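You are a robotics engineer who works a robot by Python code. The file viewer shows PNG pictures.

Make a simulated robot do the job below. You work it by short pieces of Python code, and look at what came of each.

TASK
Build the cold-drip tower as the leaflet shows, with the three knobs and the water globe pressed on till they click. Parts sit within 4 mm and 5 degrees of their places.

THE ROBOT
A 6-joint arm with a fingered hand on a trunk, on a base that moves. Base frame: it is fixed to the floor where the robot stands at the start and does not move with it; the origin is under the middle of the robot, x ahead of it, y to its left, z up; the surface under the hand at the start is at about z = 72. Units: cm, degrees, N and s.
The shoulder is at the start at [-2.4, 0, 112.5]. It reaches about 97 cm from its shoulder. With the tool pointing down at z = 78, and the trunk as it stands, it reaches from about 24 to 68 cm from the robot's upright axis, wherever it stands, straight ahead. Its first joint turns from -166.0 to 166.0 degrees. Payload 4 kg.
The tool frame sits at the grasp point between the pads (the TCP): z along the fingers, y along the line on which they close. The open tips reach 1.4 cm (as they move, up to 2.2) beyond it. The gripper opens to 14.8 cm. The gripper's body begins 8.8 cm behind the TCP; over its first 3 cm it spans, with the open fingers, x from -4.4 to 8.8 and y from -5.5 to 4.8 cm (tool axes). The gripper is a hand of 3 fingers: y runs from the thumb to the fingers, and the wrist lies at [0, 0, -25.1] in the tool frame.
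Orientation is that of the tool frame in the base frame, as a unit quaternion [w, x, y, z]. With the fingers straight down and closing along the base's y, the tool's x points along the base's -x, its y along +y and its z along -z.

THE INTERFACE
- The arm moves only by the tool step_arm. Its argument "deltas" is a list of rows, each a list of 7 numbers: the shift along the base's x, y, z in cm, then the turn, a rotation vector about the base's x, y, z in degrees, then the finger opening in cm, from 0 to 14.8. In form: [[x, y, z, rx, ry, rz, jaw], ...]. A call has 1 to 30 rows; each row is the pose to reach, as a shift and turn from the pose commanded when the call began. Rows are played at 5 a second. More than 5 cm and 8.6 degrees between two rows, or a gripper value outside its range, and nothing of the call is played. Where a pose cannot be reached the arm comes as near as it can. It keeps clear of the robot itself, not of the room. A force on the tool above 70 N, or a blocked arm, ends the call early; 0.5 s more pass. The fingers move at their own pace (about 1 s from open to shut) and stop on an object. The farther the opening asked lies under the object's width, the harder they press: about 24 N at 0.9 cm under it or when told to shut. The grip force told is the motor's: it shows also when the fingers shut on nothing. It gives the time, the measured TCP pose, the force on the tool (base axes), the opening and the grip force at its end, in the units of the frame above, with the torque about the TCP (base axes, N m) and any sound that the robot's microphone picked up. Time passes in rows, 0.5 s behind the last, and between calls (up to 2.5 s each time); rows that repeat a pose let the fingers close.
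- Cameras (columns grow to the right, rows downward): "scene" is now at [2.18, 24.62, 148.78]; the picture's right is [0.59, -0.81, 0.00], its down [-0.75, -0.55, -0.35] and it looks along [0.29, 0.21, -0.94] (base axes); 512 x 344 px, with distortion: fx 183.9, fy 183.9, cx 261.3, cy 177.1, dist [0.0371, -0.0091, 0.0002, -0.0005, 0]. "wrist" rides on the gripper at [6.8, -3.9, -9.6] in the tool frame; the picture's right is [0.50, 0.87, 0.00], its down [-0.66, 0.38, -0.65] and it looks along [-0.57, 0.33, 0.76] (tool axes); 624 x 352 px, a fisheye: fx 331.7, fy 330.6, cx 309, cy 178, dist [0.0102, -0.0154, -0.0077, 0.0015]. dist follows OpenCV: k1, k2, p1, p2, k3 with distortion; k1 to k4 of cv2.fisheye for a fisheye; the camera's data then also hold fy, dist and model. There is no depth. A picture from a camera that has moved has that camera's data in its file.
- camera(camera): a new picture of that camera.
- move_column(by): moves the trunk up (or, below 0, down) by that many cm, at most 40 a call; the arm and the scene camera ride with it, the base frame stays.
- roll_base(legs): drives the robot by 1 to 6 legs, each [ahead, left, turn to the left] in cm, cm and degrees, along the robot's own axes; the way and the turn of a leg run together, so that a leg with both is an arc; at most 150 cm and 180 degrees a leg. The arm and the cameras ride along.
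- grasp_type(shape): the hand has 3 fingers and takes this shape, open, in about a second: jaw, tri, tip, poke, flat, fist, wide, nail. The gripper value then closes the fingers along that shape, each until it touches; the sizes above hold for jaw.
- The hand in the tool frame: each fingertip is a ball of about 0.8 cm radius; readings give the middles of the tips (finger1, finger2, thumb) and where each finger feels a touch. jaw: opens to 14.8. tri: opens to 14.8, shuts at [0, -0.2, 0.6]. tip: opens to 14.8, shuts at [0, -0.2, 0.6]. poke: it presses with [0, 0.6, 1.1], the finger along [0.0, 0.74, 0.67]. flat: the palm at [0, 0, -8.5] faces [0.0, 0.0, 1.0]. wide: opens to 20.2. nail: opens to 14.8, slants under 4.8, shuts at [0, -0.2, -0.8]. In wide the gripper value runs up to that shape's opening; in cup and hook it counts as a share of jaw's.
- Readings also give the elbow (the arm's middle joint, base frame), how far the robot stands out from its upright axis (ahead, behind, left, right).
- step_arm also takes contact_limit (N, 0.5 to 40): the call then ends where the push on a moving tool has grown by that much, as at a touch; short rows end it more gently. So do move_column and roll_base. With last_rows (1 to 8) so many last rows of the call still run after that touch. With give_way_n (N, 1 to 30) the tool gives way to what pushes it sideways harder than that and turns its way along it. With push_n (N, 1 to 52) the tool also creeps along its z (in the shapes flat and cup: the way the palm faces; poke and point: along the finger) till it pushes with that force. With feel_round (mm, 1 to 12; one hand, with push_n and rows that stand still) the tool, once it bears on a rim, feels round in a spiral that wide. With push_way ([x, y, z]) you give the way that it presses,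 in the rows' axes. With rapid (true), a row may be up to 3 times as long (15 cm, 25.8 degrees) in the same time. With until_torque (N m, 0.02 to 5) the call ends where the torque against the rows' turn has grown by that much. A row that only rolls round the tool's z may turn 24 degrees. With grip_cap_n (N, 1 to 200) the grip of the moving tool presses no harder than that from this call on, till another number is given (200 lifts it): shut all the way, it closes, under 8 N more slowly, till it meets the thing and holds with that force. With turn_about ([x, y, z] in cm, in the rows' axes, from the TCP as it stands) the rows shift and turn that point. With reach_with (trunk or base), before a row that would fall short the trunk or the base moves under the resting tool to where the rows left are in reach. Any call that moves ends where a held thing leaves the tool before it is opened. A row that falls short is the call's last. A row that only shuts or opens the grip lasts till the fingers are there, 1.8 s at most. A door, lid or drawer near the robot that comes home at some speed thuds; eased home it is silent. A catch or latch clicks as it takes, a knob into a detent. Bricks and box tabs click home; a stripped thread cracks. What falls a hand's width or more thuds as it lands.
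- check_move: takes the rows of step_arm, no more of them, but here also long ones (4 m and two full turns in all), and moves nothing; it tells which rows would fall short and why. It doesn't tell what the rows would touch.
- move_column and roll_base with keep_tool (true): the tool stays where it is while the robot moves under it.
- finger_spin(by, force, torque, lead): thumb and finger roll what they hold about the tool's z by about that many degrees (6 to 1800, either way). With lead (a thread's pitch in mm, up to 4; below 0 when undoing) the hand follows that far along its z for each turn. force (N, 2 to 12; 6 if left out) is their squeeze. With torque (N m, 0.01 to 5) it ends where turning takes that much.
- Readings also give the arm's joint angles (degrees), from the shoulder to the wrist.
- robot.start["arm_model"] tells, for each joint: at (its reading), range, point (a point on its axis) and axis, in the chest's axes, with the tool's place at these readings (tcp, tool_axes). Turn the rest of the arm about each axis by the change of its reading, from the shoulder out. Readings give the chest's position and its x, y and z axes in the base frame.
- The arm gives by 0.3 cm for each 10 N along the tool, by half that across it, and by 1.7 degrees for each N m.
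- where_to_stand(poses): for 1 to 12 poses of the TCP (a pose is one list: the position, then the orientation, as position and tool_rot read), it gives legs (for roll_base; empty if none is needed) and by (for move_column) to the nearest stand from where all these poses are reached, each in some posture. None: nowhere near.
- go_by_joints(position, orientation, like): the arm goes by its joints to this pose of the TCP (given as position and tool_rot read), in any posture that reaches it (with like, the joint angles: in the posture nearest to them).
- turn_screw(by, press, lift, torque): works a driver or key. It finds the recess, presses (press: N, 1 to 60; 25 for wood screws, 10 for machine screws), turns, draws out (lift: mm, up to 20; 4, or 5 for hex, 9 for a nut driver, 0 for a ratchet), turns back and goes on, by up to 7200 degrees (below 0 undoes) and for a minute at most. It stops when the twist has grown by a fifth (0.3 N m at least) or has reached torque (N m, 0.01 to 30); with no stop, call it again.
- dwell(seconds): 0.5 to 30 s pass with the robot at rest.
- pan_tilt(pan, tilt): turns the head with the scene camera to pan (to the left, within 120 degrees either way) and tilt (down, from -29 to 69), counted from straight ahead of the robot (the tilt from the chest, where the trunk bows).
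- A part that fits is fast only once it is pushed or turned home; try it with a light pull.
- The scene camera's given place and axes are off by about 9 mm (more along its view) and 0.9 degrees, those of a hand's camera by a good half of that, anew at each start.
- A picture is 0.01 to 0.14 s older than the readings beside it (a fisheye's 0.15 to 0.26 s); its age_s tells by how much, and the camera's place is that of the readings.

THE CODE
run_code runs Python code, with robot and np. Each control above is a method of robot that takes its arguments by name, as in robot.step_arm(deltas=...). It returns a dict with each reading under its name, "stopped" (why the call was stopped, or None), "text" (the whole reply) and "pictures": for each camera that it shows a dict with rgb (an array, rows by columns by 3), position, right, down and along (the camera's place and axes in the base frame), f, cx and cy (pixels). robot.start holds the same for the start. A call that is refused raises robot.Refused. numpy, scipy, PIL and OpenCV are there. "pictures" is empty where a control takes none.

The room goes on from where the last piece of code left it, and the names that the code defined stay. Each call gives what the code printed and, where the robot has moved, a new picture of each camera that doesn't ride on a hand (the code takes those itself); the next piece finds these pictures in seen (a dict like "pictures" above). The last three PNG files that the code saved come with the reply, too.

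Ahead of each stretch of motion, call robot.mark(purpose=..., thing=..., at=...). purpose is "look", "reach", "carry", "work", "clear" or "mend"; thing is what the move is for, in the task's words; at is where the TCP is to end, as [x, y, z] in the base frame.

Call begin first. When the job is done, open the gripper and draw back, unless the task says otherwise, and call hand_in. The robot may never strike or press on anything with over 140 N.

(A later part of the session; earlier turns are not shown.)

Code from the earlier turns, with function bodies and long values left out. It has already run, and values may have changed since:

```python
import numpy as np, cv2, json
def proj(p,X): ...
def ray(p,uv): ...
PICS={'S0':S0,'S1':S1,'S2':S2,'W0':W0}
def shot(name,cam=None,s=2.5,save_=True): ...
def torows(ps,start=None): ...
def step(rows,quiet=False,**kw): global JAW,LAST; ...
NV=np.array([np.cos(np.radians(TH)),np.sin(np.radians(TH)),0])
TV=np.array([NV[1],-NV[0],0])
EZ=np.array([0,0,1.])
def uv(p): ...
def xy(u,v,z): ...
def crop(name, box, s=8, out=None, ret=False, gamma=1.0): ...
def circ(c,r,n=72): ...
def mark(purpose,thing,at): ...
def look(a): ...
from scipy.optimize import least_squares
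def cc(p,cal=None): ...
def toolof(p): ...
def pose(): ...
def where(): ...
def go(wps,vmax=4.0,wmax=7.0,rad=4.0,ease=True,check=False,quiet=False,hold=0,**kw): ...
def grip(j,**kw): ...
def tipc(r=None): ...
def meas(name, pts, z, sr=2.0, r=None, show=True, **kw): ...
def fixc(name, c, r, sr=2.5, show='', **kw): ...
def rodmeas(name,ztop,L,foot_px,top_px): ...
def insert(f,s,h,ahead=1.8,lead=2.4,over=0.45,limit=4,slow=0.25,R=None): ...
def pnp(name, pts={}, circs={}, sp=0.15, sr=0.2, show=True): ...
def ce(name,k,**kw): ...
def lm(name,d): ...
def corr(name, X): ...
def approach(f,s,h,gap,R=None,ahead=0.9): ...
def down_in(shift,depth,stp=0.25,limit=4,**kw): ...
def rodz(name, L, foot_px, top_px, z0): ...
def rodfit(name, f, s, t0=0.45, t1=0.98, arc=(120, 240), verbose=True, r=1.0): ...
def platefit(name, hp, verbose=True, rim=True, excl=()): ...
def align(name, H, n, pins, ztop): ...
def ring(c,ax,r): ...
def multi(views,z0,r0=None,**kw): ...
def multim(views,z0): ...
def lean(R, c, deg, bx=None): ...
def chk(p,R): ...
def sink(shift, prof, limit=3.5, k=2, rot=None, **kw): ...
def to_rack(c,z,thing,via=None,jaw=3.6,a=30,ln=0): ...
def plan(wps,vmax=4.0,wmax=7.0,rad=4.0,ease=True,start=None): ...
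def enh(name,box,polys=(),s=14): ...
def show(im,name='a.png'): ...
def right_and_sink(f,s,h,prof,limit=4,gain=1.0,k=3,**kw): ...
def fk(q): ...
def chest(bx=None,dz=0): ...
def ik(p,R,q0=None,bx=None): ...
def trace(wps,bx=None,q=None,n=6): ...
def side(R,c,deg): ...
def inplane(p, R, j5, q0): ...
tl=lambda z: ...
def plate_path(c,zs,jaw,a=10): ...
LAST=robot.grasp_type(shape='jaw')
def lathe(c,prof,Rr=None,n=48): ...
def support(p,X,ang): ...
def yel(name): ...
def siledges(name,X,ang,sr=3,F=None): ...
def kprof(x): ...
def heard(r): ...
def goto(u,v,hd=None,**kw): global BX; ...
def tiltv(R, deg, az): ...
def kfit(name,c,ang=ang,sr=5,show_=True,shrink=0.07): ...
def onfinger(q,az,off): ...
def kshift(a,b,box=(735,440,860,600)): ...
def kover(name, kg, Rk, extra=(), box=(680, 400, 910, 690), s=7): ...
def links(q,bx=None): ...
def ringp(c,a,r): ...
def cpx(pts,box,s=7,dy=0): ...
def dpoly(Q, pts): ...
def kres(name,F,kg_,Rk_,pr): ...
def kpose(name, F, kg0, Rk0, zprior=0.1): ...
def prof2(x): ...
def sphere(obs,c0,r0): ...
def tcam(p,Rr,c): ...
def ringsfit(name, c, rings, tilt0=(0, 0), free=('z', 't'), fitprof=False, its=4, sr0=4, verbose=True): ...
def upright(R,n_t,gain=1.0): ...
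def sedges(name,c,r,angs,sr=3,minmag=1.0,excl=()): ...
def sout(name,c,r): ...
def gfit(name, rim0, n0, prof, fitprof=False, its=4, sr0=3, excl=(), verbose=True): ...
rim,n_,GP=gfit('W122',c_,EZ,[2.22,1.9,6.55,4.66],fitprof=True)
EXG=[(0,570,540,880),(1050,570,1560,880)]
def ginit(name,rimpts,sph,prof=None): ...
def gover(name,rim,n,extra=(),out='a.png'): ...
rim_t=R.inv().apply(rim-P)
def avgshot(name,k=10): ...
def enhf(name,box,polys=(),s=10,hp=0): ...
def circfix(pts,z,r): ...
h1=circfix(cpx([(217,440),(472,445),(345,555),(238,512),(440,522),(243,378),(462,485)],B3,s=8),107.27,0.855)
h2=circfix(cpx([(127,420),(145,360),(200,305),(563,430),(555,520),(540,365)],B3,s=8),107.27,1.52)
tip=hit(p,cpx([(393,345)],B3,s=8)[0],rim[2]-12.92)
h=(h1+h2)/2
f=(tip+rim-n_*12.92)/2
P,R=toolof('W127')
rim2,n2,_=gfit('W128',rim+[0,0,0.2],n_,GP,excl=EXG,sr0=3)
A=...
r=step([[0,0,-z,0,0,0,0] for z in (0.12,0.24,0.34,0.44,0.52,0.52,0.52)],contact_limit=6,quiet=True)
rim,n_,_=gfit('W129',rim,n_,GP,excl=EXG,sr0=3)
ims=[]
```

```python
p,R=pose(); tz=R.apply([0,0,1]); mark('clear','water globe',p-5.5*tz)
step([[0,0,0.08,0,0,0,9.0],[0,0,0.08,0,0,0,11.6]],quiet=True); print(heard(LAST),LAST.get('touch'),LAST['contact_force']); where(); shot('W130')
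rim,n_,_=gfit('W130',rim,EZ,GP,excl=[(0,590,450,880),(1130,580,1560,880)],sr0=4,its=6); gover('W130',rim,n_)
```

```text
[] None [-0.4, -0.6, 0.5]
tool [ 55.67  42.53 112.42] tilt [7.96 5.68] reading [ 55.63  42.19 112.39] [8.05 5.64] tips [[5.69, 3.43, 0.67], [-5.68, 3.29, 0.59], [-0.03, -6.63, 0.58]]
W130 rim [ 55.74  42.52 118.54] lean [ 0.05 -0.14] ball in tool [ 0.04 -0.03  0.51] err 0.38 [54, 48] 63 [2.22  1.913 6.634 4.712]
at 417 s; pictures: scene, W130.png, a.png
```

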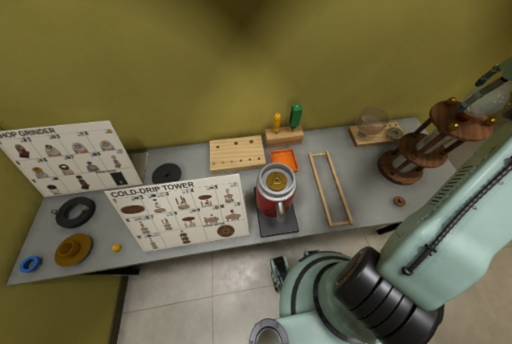

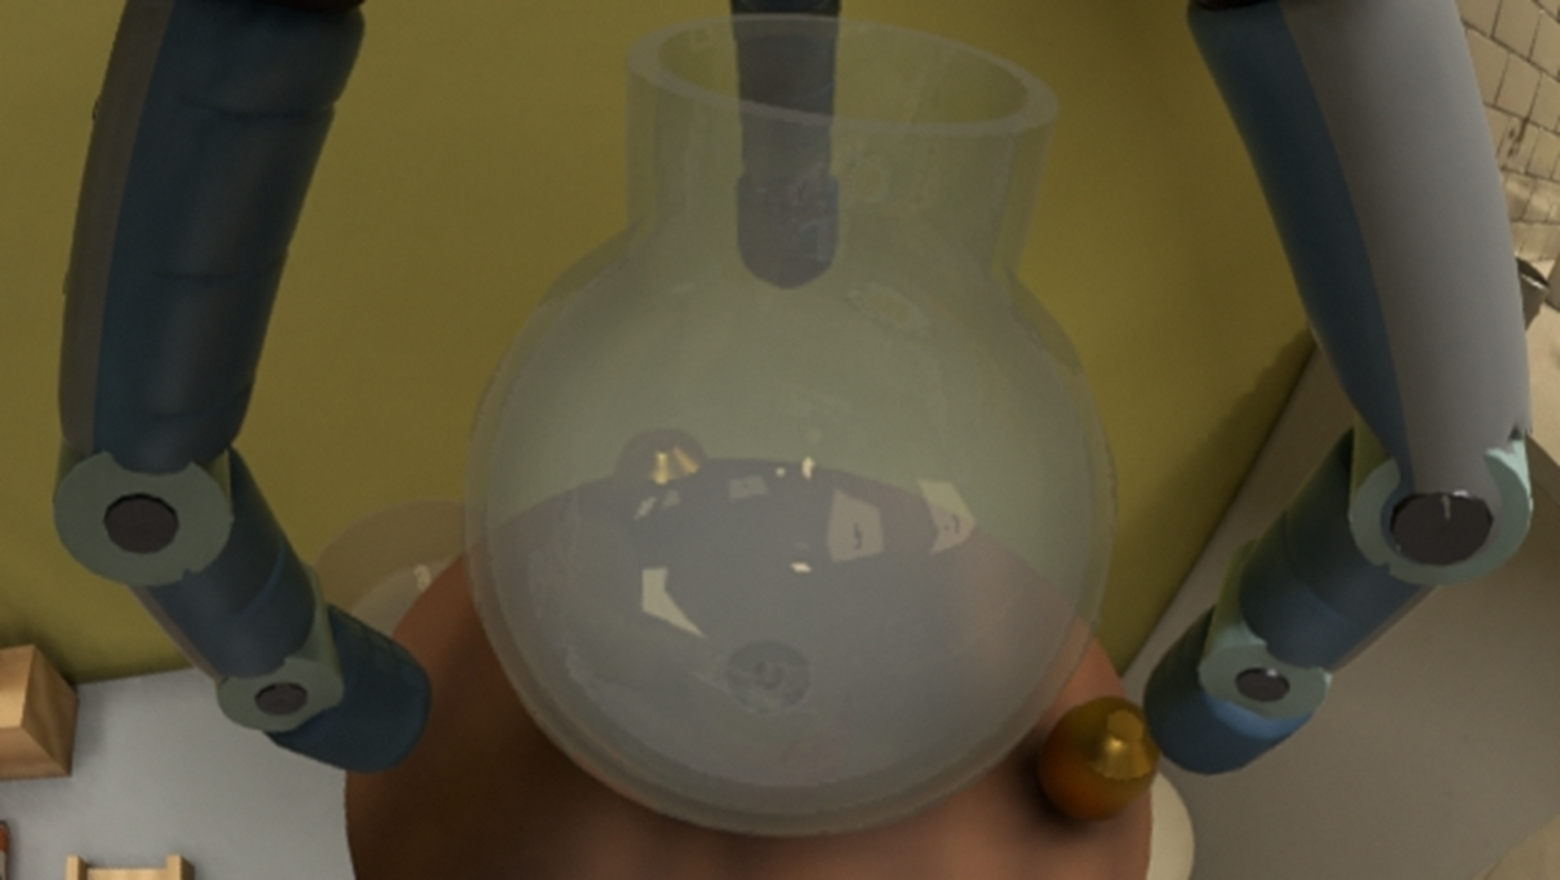

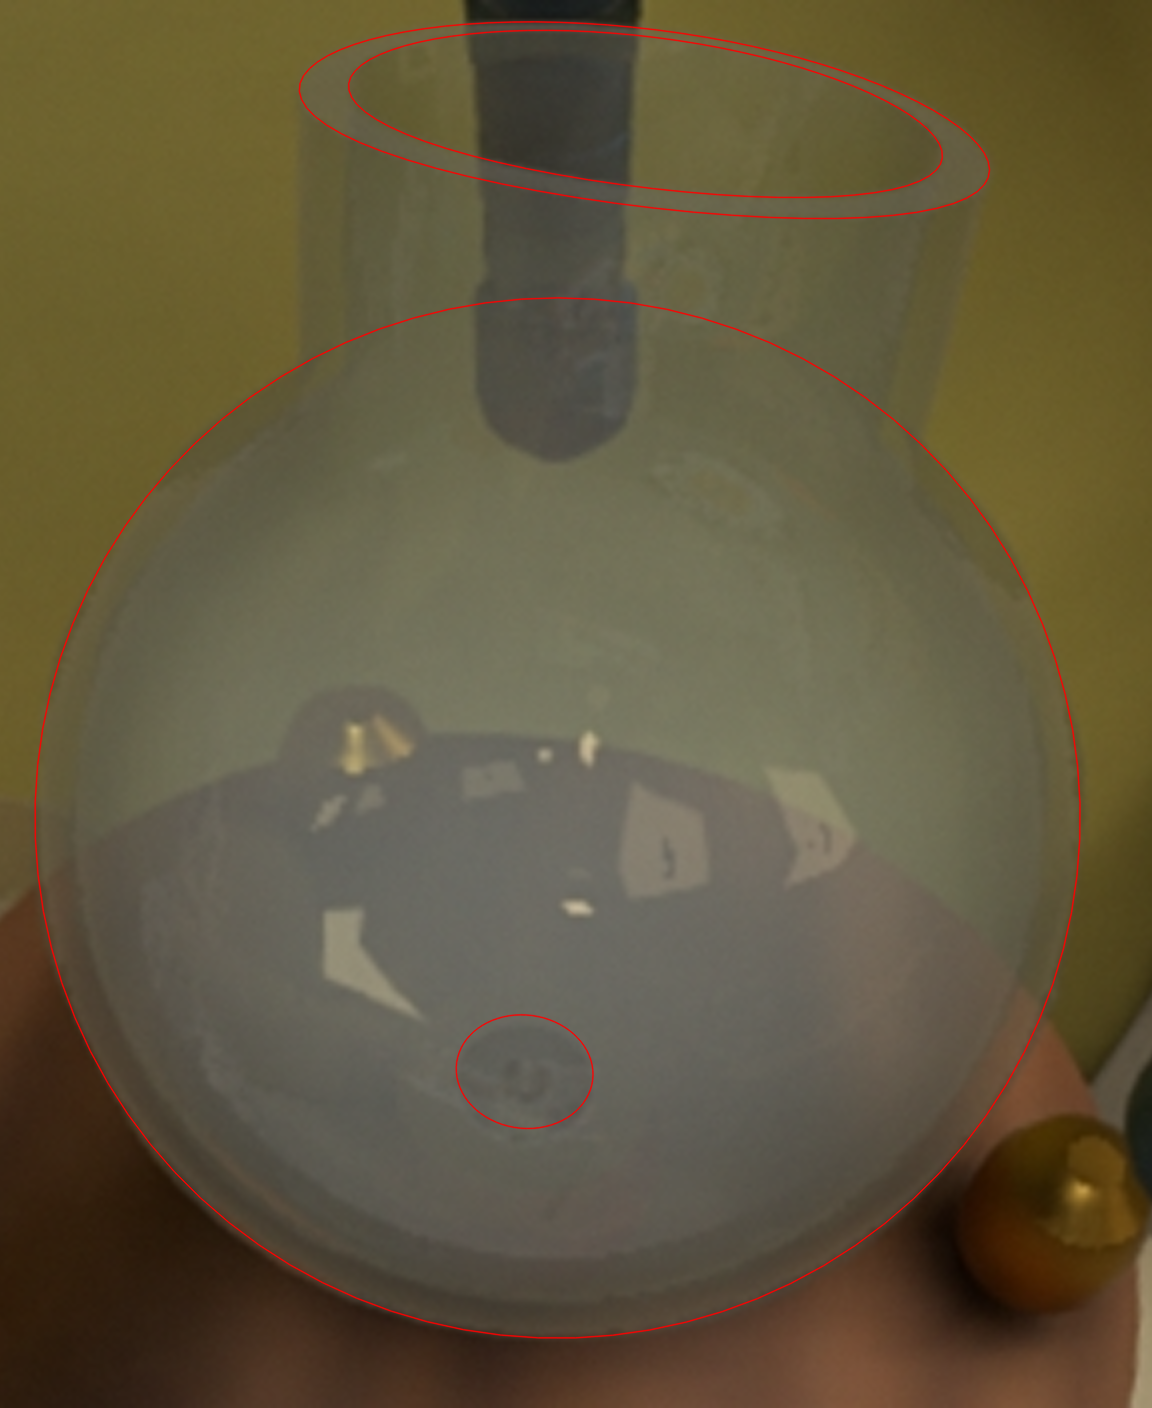

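```python
RIM=rim.copy(); p,R=pose(); tz=R.apply([0,0,1])
LID=xy(47.0,25.88,75.0); RL=look(-15)
wp=[(p-6.5*tz,R,11.6),(xy(45.5,40,121),R,11.0),(xy(39,31,117),tiltv(look(-18),4,37),7),(xy(44.5,24.5,98),RL,4),(LID+[0,0,5],RL,3.6)]
go(wp+[(LID,RL,3.4)],vmax=4.2,rad=3.5,check=True)
ps=plan(wp,4.2,7,3.5,True)
def handpts(P,R,jaw):
    rt=jaw/2+0.8; pts=[]
    for az in (30,150,270):
        e=np.array([np.cos(np.radians(az)),np.sin(np.radians(az)),0])
        for t in np.linspace(0,1,5): pts.append((e*(rt+(max(5.5,rt+0.6)-rt)*t)+[0,0,0.6-4.7*t],0.95))
        pts.append((e*4.5+[0,0,-8],1.1))
    pts+= [(np.array([0,0,-11.]),4.8),(np.array([0,0,-17.]),4),(np.array([0,0,-25.]),5.5),(np.array([7.3,-4.2,-10.3]),2.0)]
    return [(P+R.apply(q),r) for q,r in pts]
def towerdist(X,top=118.6):
    d=np.linalg.norm((X-RIM)[:2]); z=X[2]
    cyl=lambda r,z0,z1: np.hypot(max(0,d-r),max(0,z0-z,z-z1))
    return min(cyl(9.5,72,74.7),cyl(9.0,74,107.1),np.hypot(d,z-111.9)-4.72,cyl(2.4,115,top))
for q,Rq_,j in ps: print(uv(q),round(min(towerdist(X)-r for X,r in handpts(q,Rq_,j)),1),end='; ')
```

```text
every row is in reach
fingertips at the last pose, as now bent (base frame): [[46.9, -5.4, 74.3], [58.2, -3.9, 74.3], [53.9, -14.5, 74.2]]
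[ 55.45  42.37 114.05] 1.1; [ 54.87  42.04 117.08] 2.3; [ 52.32  41.39 119.34] 1.9; [ 48.37  40.57 120.32] 3.5; [ 45.04  38.91 120.39] 5.7; [ 42.61  35.99 119.22] 7.8; [ 40.4   32.88 117.77] 10.1; [ 39.64  30.57 115.31] 10.1; [ 40.54  29.18 111.67] 8.1; [ 41.63  27.89 107.91] 7.0; [ 42.72  26.6  104.14] 5.9; [ 43.81  25.33 100.37] 5.9; [44.67 24.72 96.47] 5.8; [45.28 24.93 92.41] 5.3; [45.84 25.24 88.34] 4.7; [46.41 25.55 84.26] 4.1; [46.78 25.76 81.61] 3.8; [46.95 25.85 80.39] 3.6; [46.99 25.88 80.06] 3.5; [47.   25.88 80.  ] 3.5;
at 417 s; pictures: scene
```

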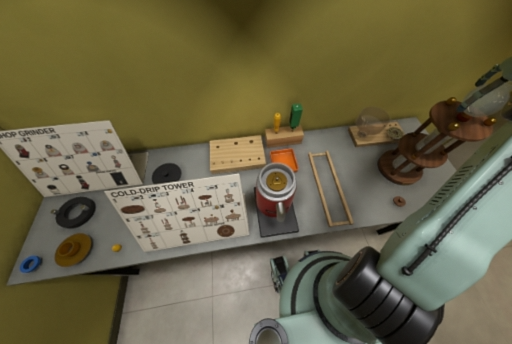

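```python
wp[0]=(p-7.0*tz,R,11.6)
ps=plan(wp,4.0,7,3.0,True); st=pose(); rows=torows(ps+[ps[-1]]*2,st); print(len(rows),robot.check_move(deltas=rows)['text'][:40])
mark('reach','lid',LID)
r=step(rows,quiet=True); print(r['stopped'],heard(r)); where(); shot('W131')
```

```text
23 every row is in reach
fingertips at the 
None ['mean force: [0.27, 0.04, -0.09]']
tool [47.04 25.89 79.95] tilt [0.02 0.18] reading [47.02 25.6  79.84] [0.01 0.16] tips [[2.35, 1.27, 0.58], [-2.16, 1.31, 0.63], [-0.05, -2.69, 0.57]]
at 421 s; pictures: scene, W131.png
```

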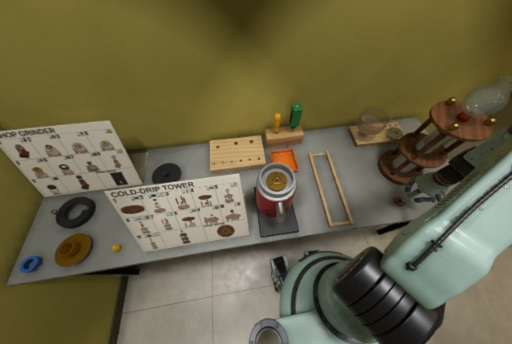

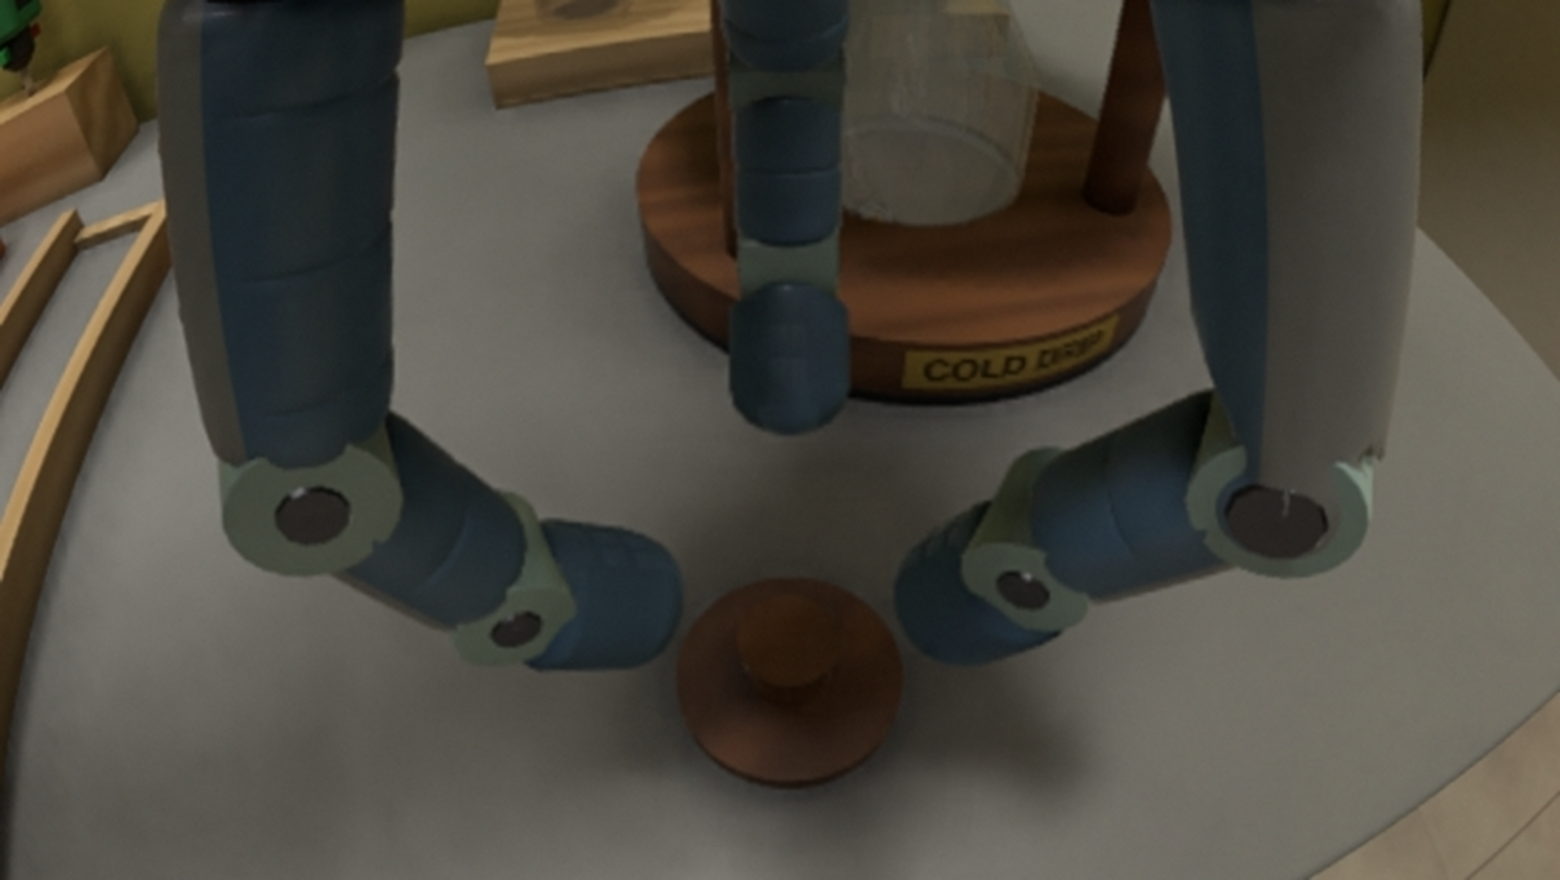

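```python
cl,rl=meas('W131',[(678,680),(790,577),(902,680),(720,600),(860,600)],73.4,a0=-110,a1=110,minmag=1.5)
cl2,_=meas('W131',[(678,680),(790,577),(902,680),(720,600),(860,600)],73.4,r=2.39,a0=-110,a1=110,minmag=1.5)
ck,rk=meas('W131',[(737,640),(789,594),(842,640),(789,688)],75.0,minmag=0.8)
cb=fixc('W131',xy(55.76,42.4,74.7),9.49,n=120,minmag=1.5,excl=[(700,0,1050,150),(720,0,850,440),(1090,0,1400,200)],show='base')
LID=np.r_[cl[:2],75.0]
r=go([(LID+[0,0,2.4],RL,3.5),(LID,RL,3.3)],vmax=1.0,rad=1.5,hold=2,quiet=True,ease=False,contact_limit=4); where(); shot('W132'); print(r['stopped'],r['contact_force'],r.get('touch'))
```

```text
circle W131 [47.05 25.97 73.4 ] r 2.381 n 48 err 0.13 in tool [-0.05  0.04  6.55]
circle W131 [47.06 25.99 73.34] r 2.39 n 48 err 0.13 in tool [-0.07  0.05  6.61]
circle W131 [47.05 25.95 75.  ] r 0.999 n 46 err 0.31 in tool [-0.04  0.04  4.95]
base W131 [55.8  42.46 74.7 ] n 63 err 0.29 in tool [-17.88   5.54   5.31]
tool [46.98 25.88 74.96] tilt [-0.    0.23] reading [47.04 25.82 74.85] [0.01 0.16] tips [[2.05, 1.12, 0.58], [-2.06, 1.23, 0.69], [0.0, -2.43, 0.6]]
None [0.3, 0.5, 0.5] None
at 424 s; pictures: scene, W132.png
```

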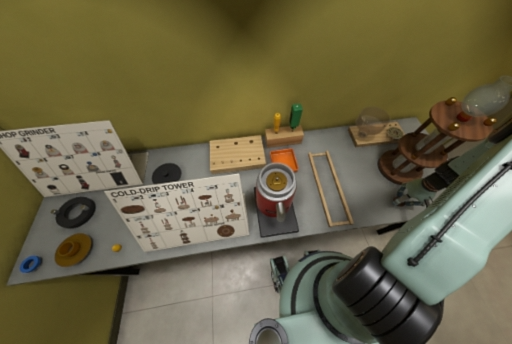

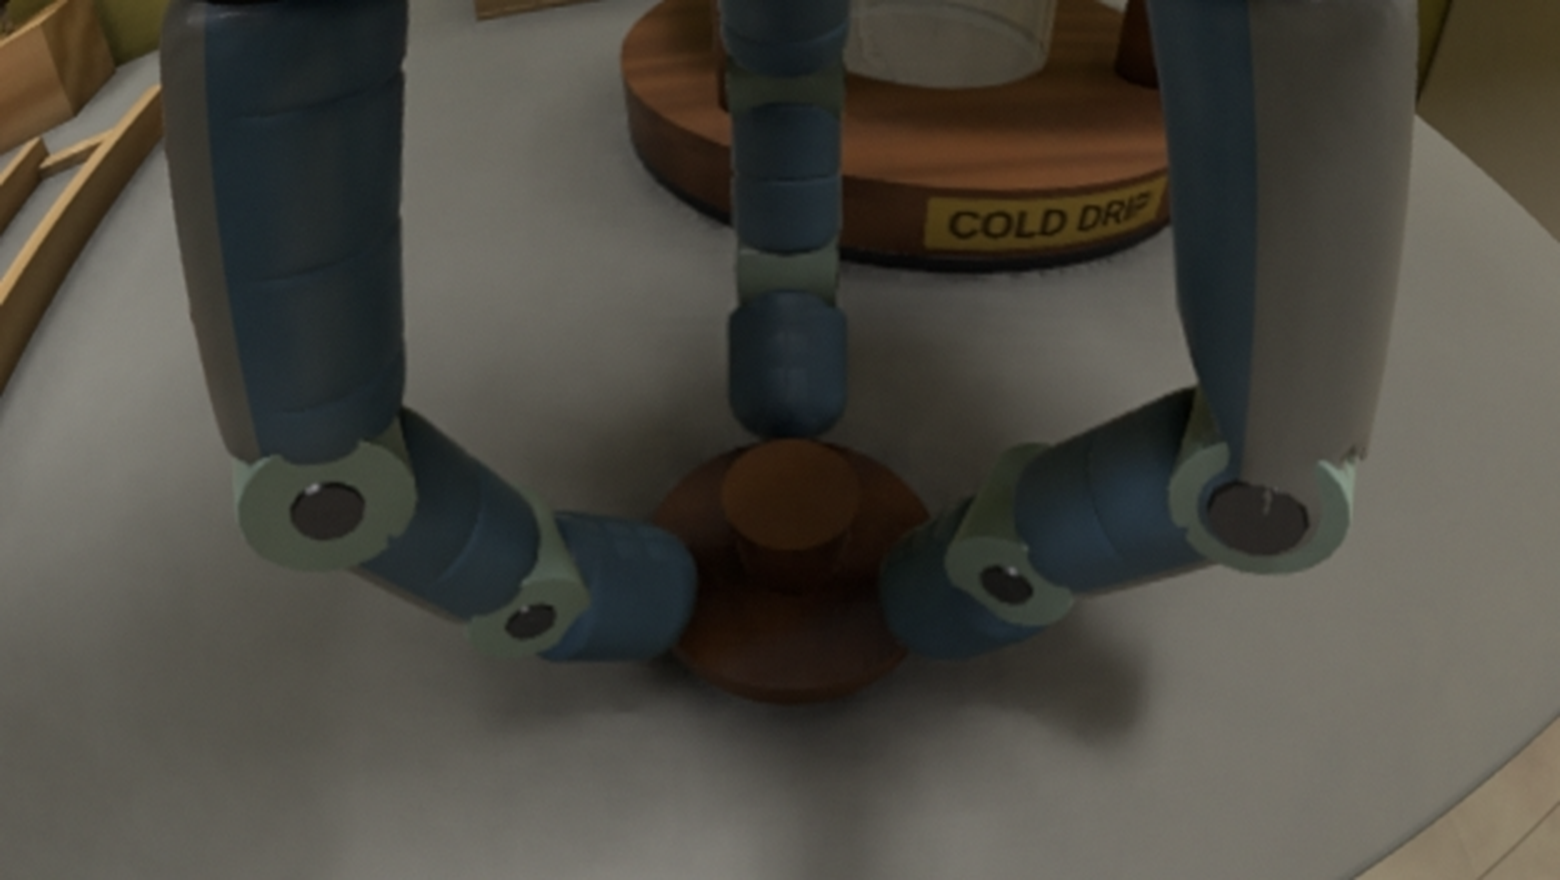

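```python
avgshot('W133',5)
ck,_=meas('W133',[(721,495),(790,439),(860,495),(790,550)],75.0,r=1.0,minmag=0.8)
r=grip(0,grip_cap_n=12); print(tipc()); where(); avgshot('W134',5)
ck2,_=meas('W134',[(721,495),(790,439),(860,495),(790,550)],75.0,r=1.0,minmag=0.8,sr=4)
show(np.vstack([enhf(n,(620,400,960,730),[(circ(c,1.0),(255,0,0)),(circ(c-[0,0,1.62],2.39),(255,0,0)),(circ(c-[0,0,2.15],2.39),(255,0,0))],s=5) for n,c in (('W133',ck),('W134',ck2))]))
```

```text
circle W133 [47.01 25.83 74.91] r 1.0 n 48 err 0.21 in tool [ 0.01 -0.05  0.05]
{'t': 425.1, 'stopped': None, 'position': [53.07, -7.87, 74.85], 'tool_rot': [0.001, -0.067, 0.998, 0.001], 'contact_force': [-0.1, -0.9, -0.5], 'moment': [0.0, 0.02, 0.0], 'grip_width': 1.46, 'grasp_force': 11.8}
  | mean force: [0.1, 0.2, 0.48]
  | touch: [[0.88, 0.52, 0.56], [-0.74, 0.52, 0.53], [0.03, -0.89, 0.5]]
  | joint angles: [59.9, 53.5, 0.0, 97.5, 15.7, 25.9, -118.0]
  | joints allow a turn about the tool's z of: [290.0, -50.0]
  | robot x, y, heading: [3.23, 0.76, 53.3]
(array([ 0.06443148, -0.00726807,  0.57666667]), np.float64(0.5866699362897076))
tool [46.97 25.87 74.96] tilt [0.01 0.24] reading [47.03 25.82 74.85] [0.01 0.16] tips [[1.28, 0.66, 0.57], [-1.11, 0.73, 0.57], [-0.04, -1.39, 0.59]]
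circle W134 [46.89 25.86 74.98] r 1.0 n 47 err 0.3 in tool [ 0.06  0.05 -0.01]
at 425 s; pictures: scene, a.png
```

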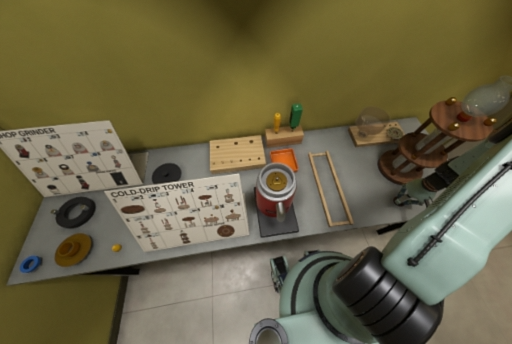

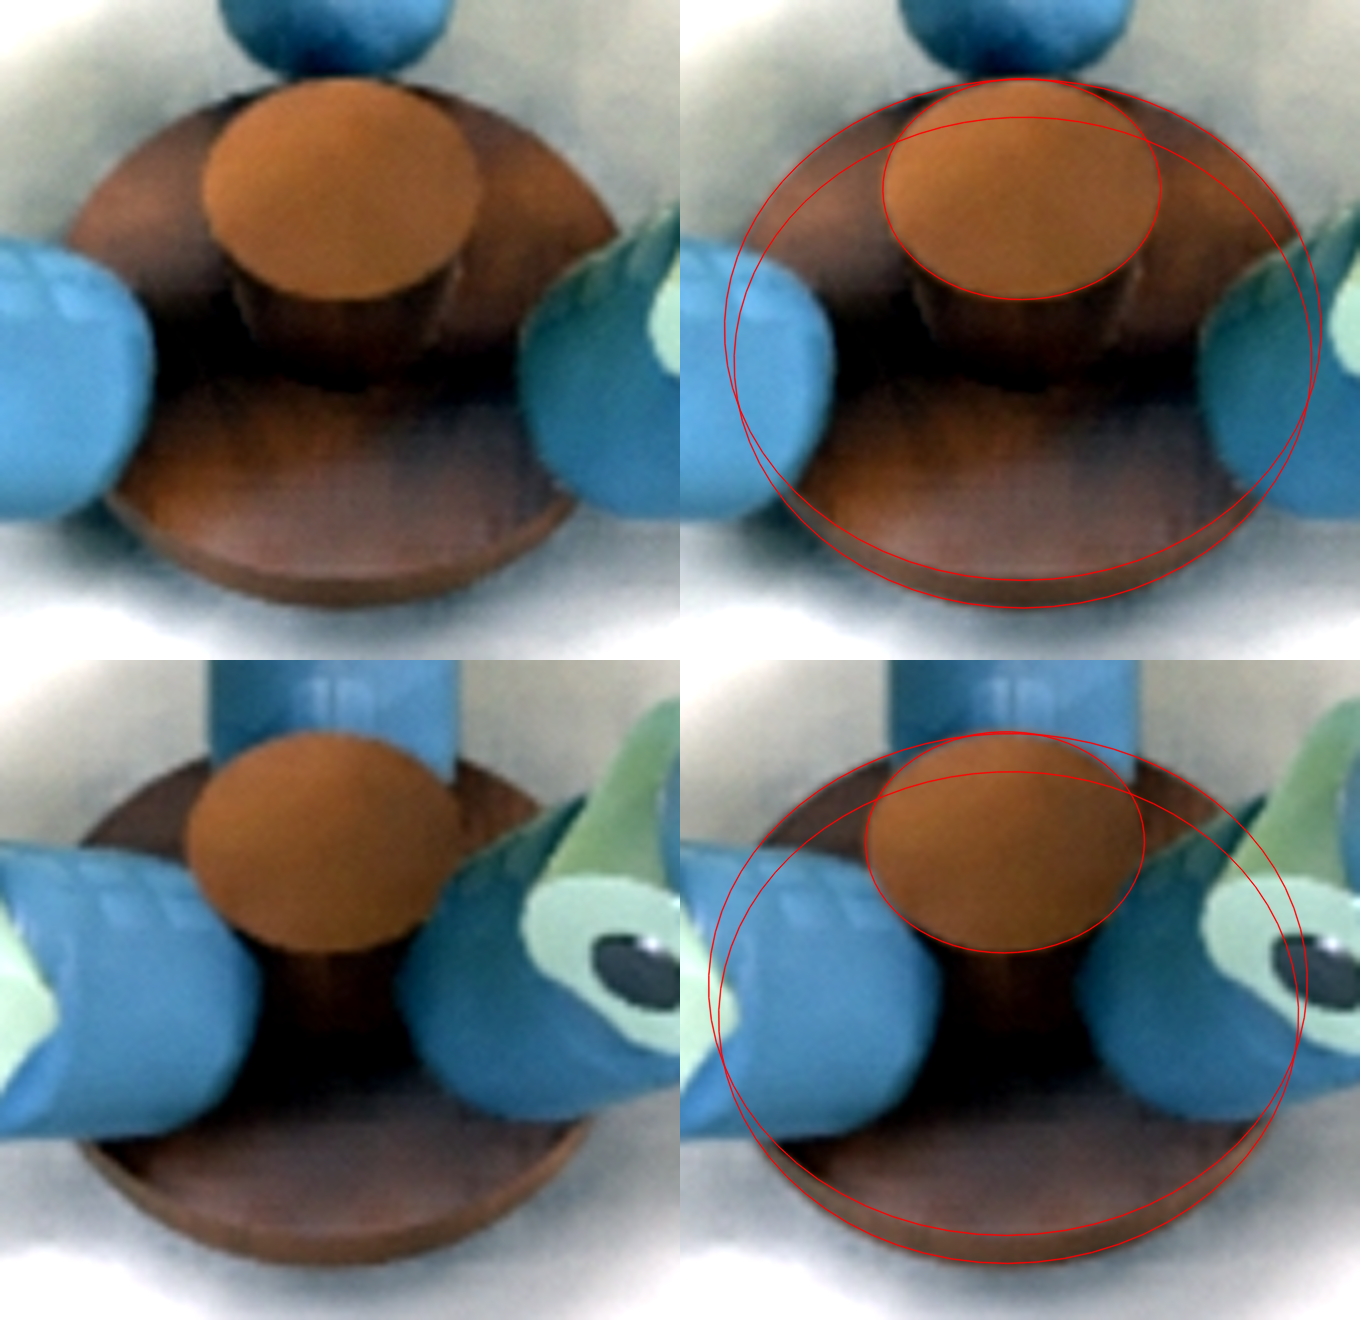

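```python
LG=np.array([0.03,0.06,0.03]); fin=RIM+[0,0,2.15]-RL.apply(LG); hov=fin+[0,0,2.4]
for u in (10,13,16): print(u,ik(hov,RL,bx=(u,2.8,53.3),q0=[50,30,0,50,5,90,-90]))
mark('carry','lid',fin)
p,R=pose()
wp=[(p+[0,0,6]-0.5*TV-0.5*NV,R,0),(xy(43.5,25.5,100),R,0),(xy(38.5,33,123.8),R,0)]
go(wp,vmax=4.3,rad=5,check=True)
print([round(min(towerdist(X)-r for X,r in handpts(q,Rq_,2)),1) for q,Rq_,j in plan(wp,4.3,7,5,True)])
```

```text
10 (array([ 52.01716836,  41.88859431,   0.        ,  28.01337839,
         6.20048702, 105.31801745, -94.33783246]), np.float64(6.303313318278632e-06))
13 (array([ 50.11754865,  33.71946577,   0.        ,  42.80151873,
         5.88613001,  98.54457649, -93.20168537]), np.float64(1.3401212096378203e-06))
16 (array([ 48.0591104 ,  28.11712392,   0.        ,  52.20427057,
         5.65935557,  94.56064549, -91.56716341]), np.float64(9.68154673993826e-08))
every row is in reach
fingertips at the last pose, as now bent (base frame): [[49.3, 3.4, 123.3], [51.7, 3.8, 123.2], [50.8, 1.5, 123.3]]
[np.float64(3.8), np.float64(4.1), np.float64(4.5), np.float64(4.9), np.float64(5.2), np.float64(5.6), np.float64(5.8), np.float64(5.8), np.float64(7.3), np.float64(9.3), np.float64(11.4), np.float64(13.6), np.float64(14.8), np.float64(15.4), np.float64(15.5), np.float64(15.6)]
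at 425 s; pictures: scene
```

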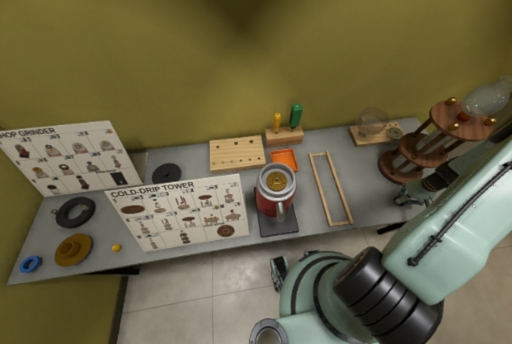

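```python
r=go(wp,vmax=4.3,rad=5,quiet=True); print(r['stopped'],r['grasp_force'],r.get('touch'))
goto(15.5,2.8); where(); avgshot('W135',4); shot('W136')
```

```text
None 11.9 [[0.93, 0.51, 0.59], [-0.81, 0.5, 0.58], [0.02, -0.88, 0.51]]
{'t': 430.9, 'stopped': None, 'position': [61.28, -4.75, 123.65], 'tool_rot': [0.001, -0.068, 0.998, 0.001], 'contact_force': [0.6, -0.1, -0.7], 'moment': [0.04, 0.01, 0.01], 'grip_width': 1.45, 'grasp_force': 12.4}
  | touch: [[0.89, 0.45, 0.53], [-0.78, 0.5, 0.56], [0.04, -0.93, 0.48]]
  | joint angles: [54.0, 11.8, 0.0, 77.3, 6.3, 86.3, -98.3]
  | robot x, y, heading: [13.86, -6.69, 53.6]
base uv [15.08  3.05  0.  ] 53.6
tool [ 51.69  33.26 123.86] tilt [0.07 0.21] reading [ 51.68  33.27 123.65] [0.01 0.16] tips [[1.28, 0.66, 0.57], [-1.11, 0.73, 0.57], [-0.04, -1.39, 0.59]]
at 431 s; pictures: scene, W136.png
```

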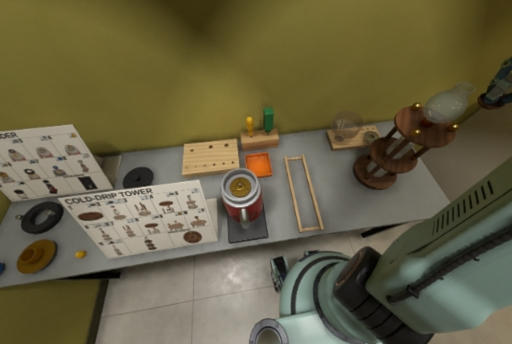

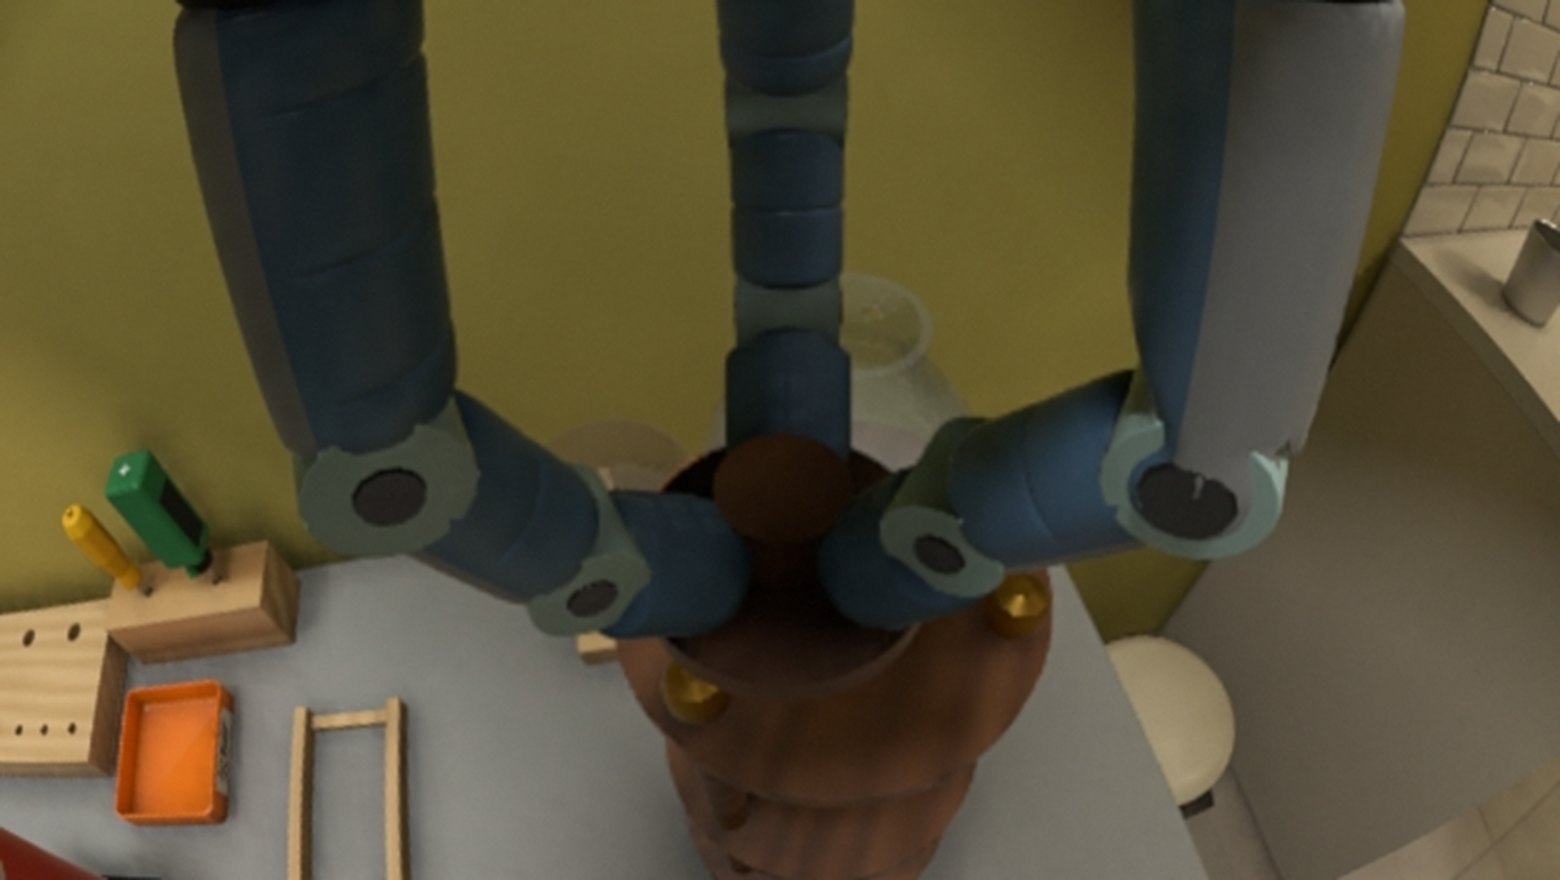

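```python
h=fixc('W135',RIM,2.22,n=72,minmag=0.8,sr=3,excl=[(700,0,852,460)],show='rim')
hp_=fixc('W135',np.r_[RIM[:2],104.7],8.974,n=120,minmag=1.5,excl=[(0,0,1560,640)],show='plate')
show(enhf('W135',(760,240,980,420),[(circ(h,2.22),(255,0,0)),(circ(h,1.913),(255,0,0))],s=8))
hov=np.r_[((h+hp_)/2)[:2],RIM[2]+2.15+2.4]-RL.apply(LG); print(uv(hov))
go([(hov+[0,0,0.7]-3*NV-1.2*TV,RL,0),(hov,RL,0)],vmax=2.6,rad=2.5,hold=2,quiet=True); where(); avgshot('W137',6); shot('W138')
```

```text
rim W135 [ 55.57  42.47 118.54] n 33 err 0.66 in tool [-9.25  3.74  5.36]
plate W135 [ 55.81  42.25 104.7 ] n 44 err 0.64 in tool [-9.21  3.39 19.2 ]
[ 55.75  42.34 123.12]
tool [ 55.65  42.4  123.12] tilt [-0.02  0.24] reading [ 55.72  42.23 123.18] [0.01 0.16] tips [[1.28, 0.66, 0.57], [-1.11, 0.73, 0.57], [-0.04, -1.39, 0.59]]
at 433 s; pictures: scene, a.png, W138.png
```

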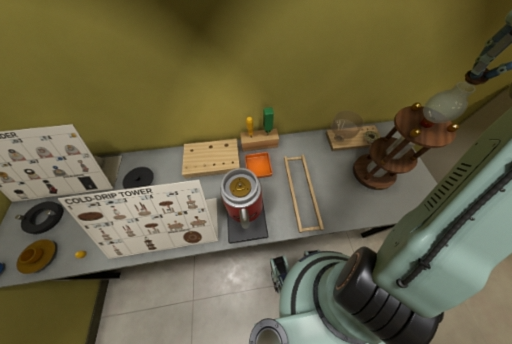

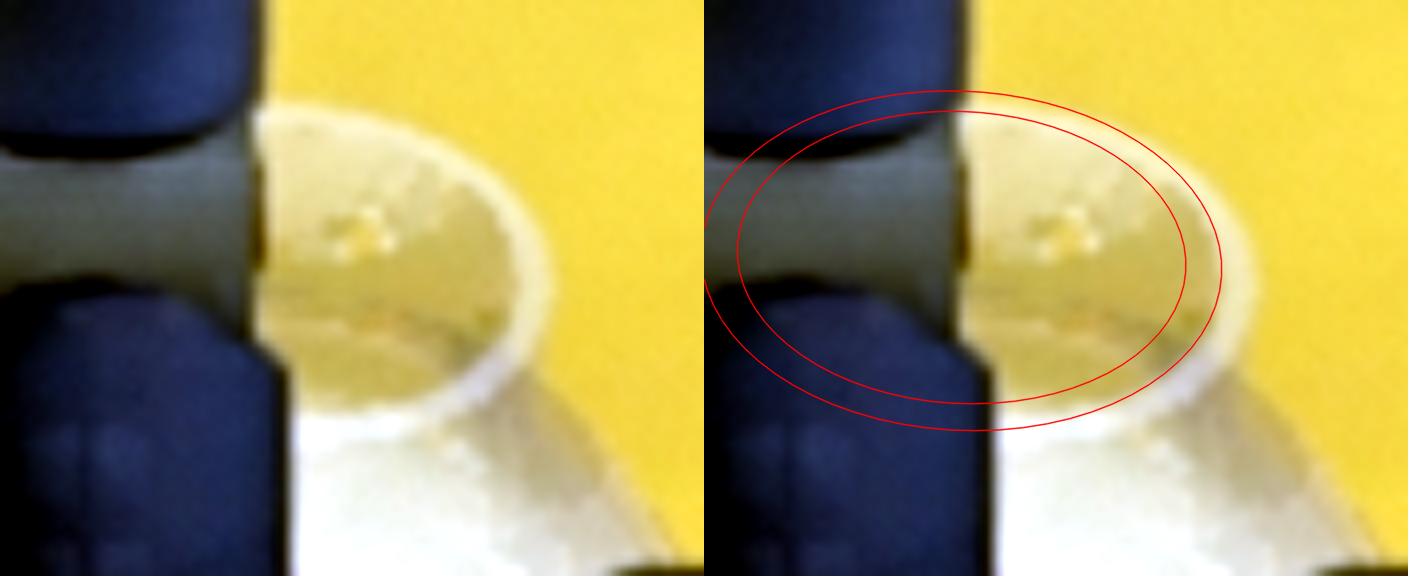

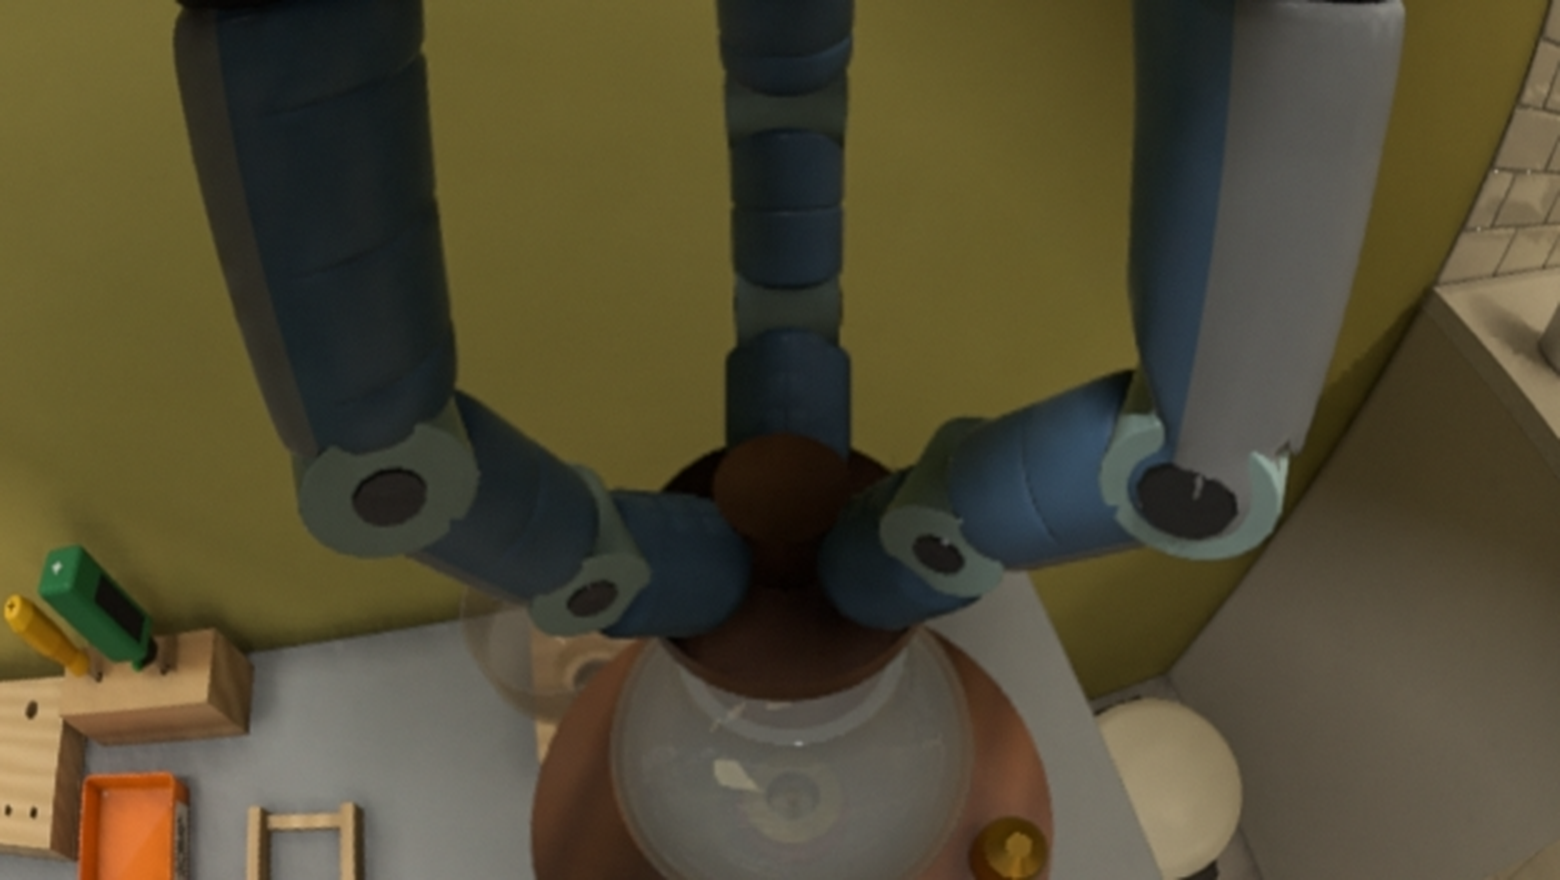

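```python
P,R=toolof('W137'); p=cc('W137')
h0=xy(55.78,42.35,118.5)
h1=fixc('W137',h0,2.22,a0=115,a1=245,minmag=0.8,sr=2.2,show='rim out'); h2=fixc('W137',h1,1.913,a0=125,a1=235,minmag=0.8,sr=2,show='rim in')
Es=sedges('W137',h1-[0,0,6.634],4.712,np.arange(-60,240,4),sr=3,minmag=0.8,excl=[(0,0,1560,650)]); D=ray(p,Es)
s=least_squares(lambda y:(np.linalg.norm(np.cross(D,np.r_[y,h1[2]-6.634]-p['position']),axis=1)-4.712)*15,h1[:2],loss='soft_l1',f_scale=0.3); print('ball',uv(np.r_[s.x,0]),len(Es),np.abs(s.fun).mean())
lk,_=meas('W137',[(713,489),(782,434),(851,489),(782,543)],P[2],r=1.0,minmag=0.6)
lb=fixc('W137',P+R.apply(LG)-[0,0,2.15],2.39,a0=125,a1=235,minmag=0.8,show='lid bottom')
show(enhf('W137',(630,420,950,780),[(circ(h1,2.22),(0,255,0)),(circ(h1,1.913),(0,255,0)),(circ(lb,2.39),(255,0,0)),(circ(lb+[0,0,2.15],1.0),(255,0,0))],s=6))
```

```text
rim out W137 [ 55.67  42.39 118.5 ] n 48 err 0.14 in tool [ 0.01 -0.04  4.62]
rim in W137 [ 55.67  42.39 118.5 ] n 48 err 0.17 in tool [ 0.01 -0.04  4.62]
ball [55.66 42.48  0.  ] 38 0.6598171155874085
circle W137 [ 55.57  42.41 123.18] r 1.0 n 46 err 0.38 in tool [ 0.04  0.06 -0.06]
lid bottom W137 [ 55.57  42.41 120.94] n 48 err 0.13 in tool [0.05 0.05 2.18]
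at 433 s; pictures: a.png
```

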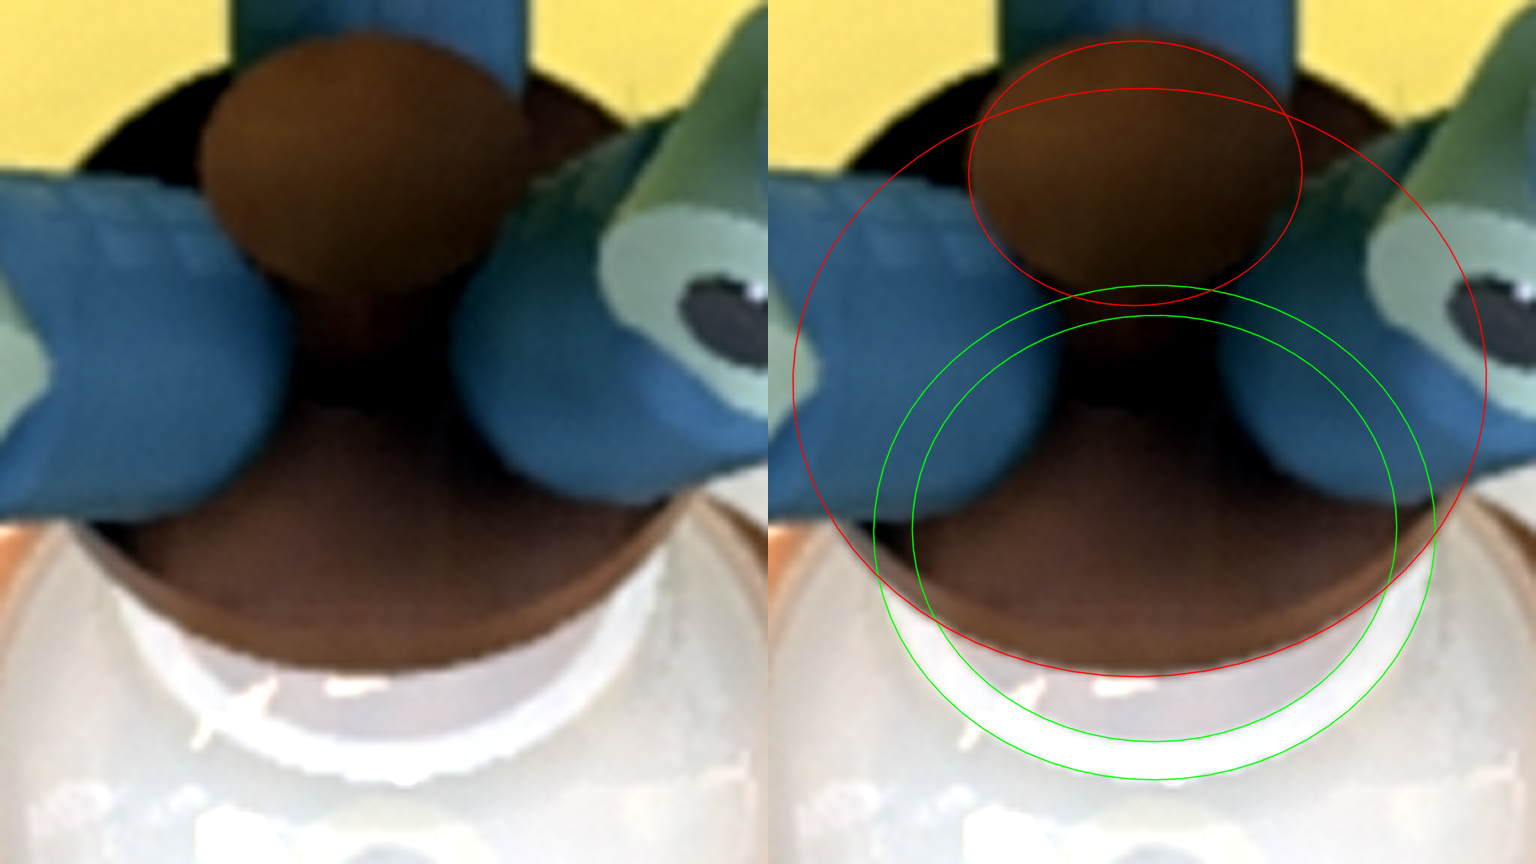

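```python
sh=(h1-lb)*[1,1,0]+0.03*NV; print(uv(sh))
r=sink(sh,[(1.2,0.3),(2.85,0.16)],limit=3,k=3); print(heard(r),r.get('touch')); avgshot('W139',4); shot('W140')
```

```text
[0.09 0.01 0.  ]
tool [ 55.89  42.39 120.73] tilt [0.12 0.29] reading [ 55.89  42.26 120.64] [0.01 0.16] tips [[1.28, 0.66, 0.57], [-1.14, 0.7, 0.46], [-0.04, -1.39, 0.59]]
sank 2.39 stopped in row 15: t of 15 [0.5, -0.1, 1.4] 1.46 12.1 []
[] [[0.89, 0.5, 0.5], [-0.81, 0.51, 0.69], [-0.05, -0.9, 0.42]]
at 436 s; pictures: scene, W140.png
```

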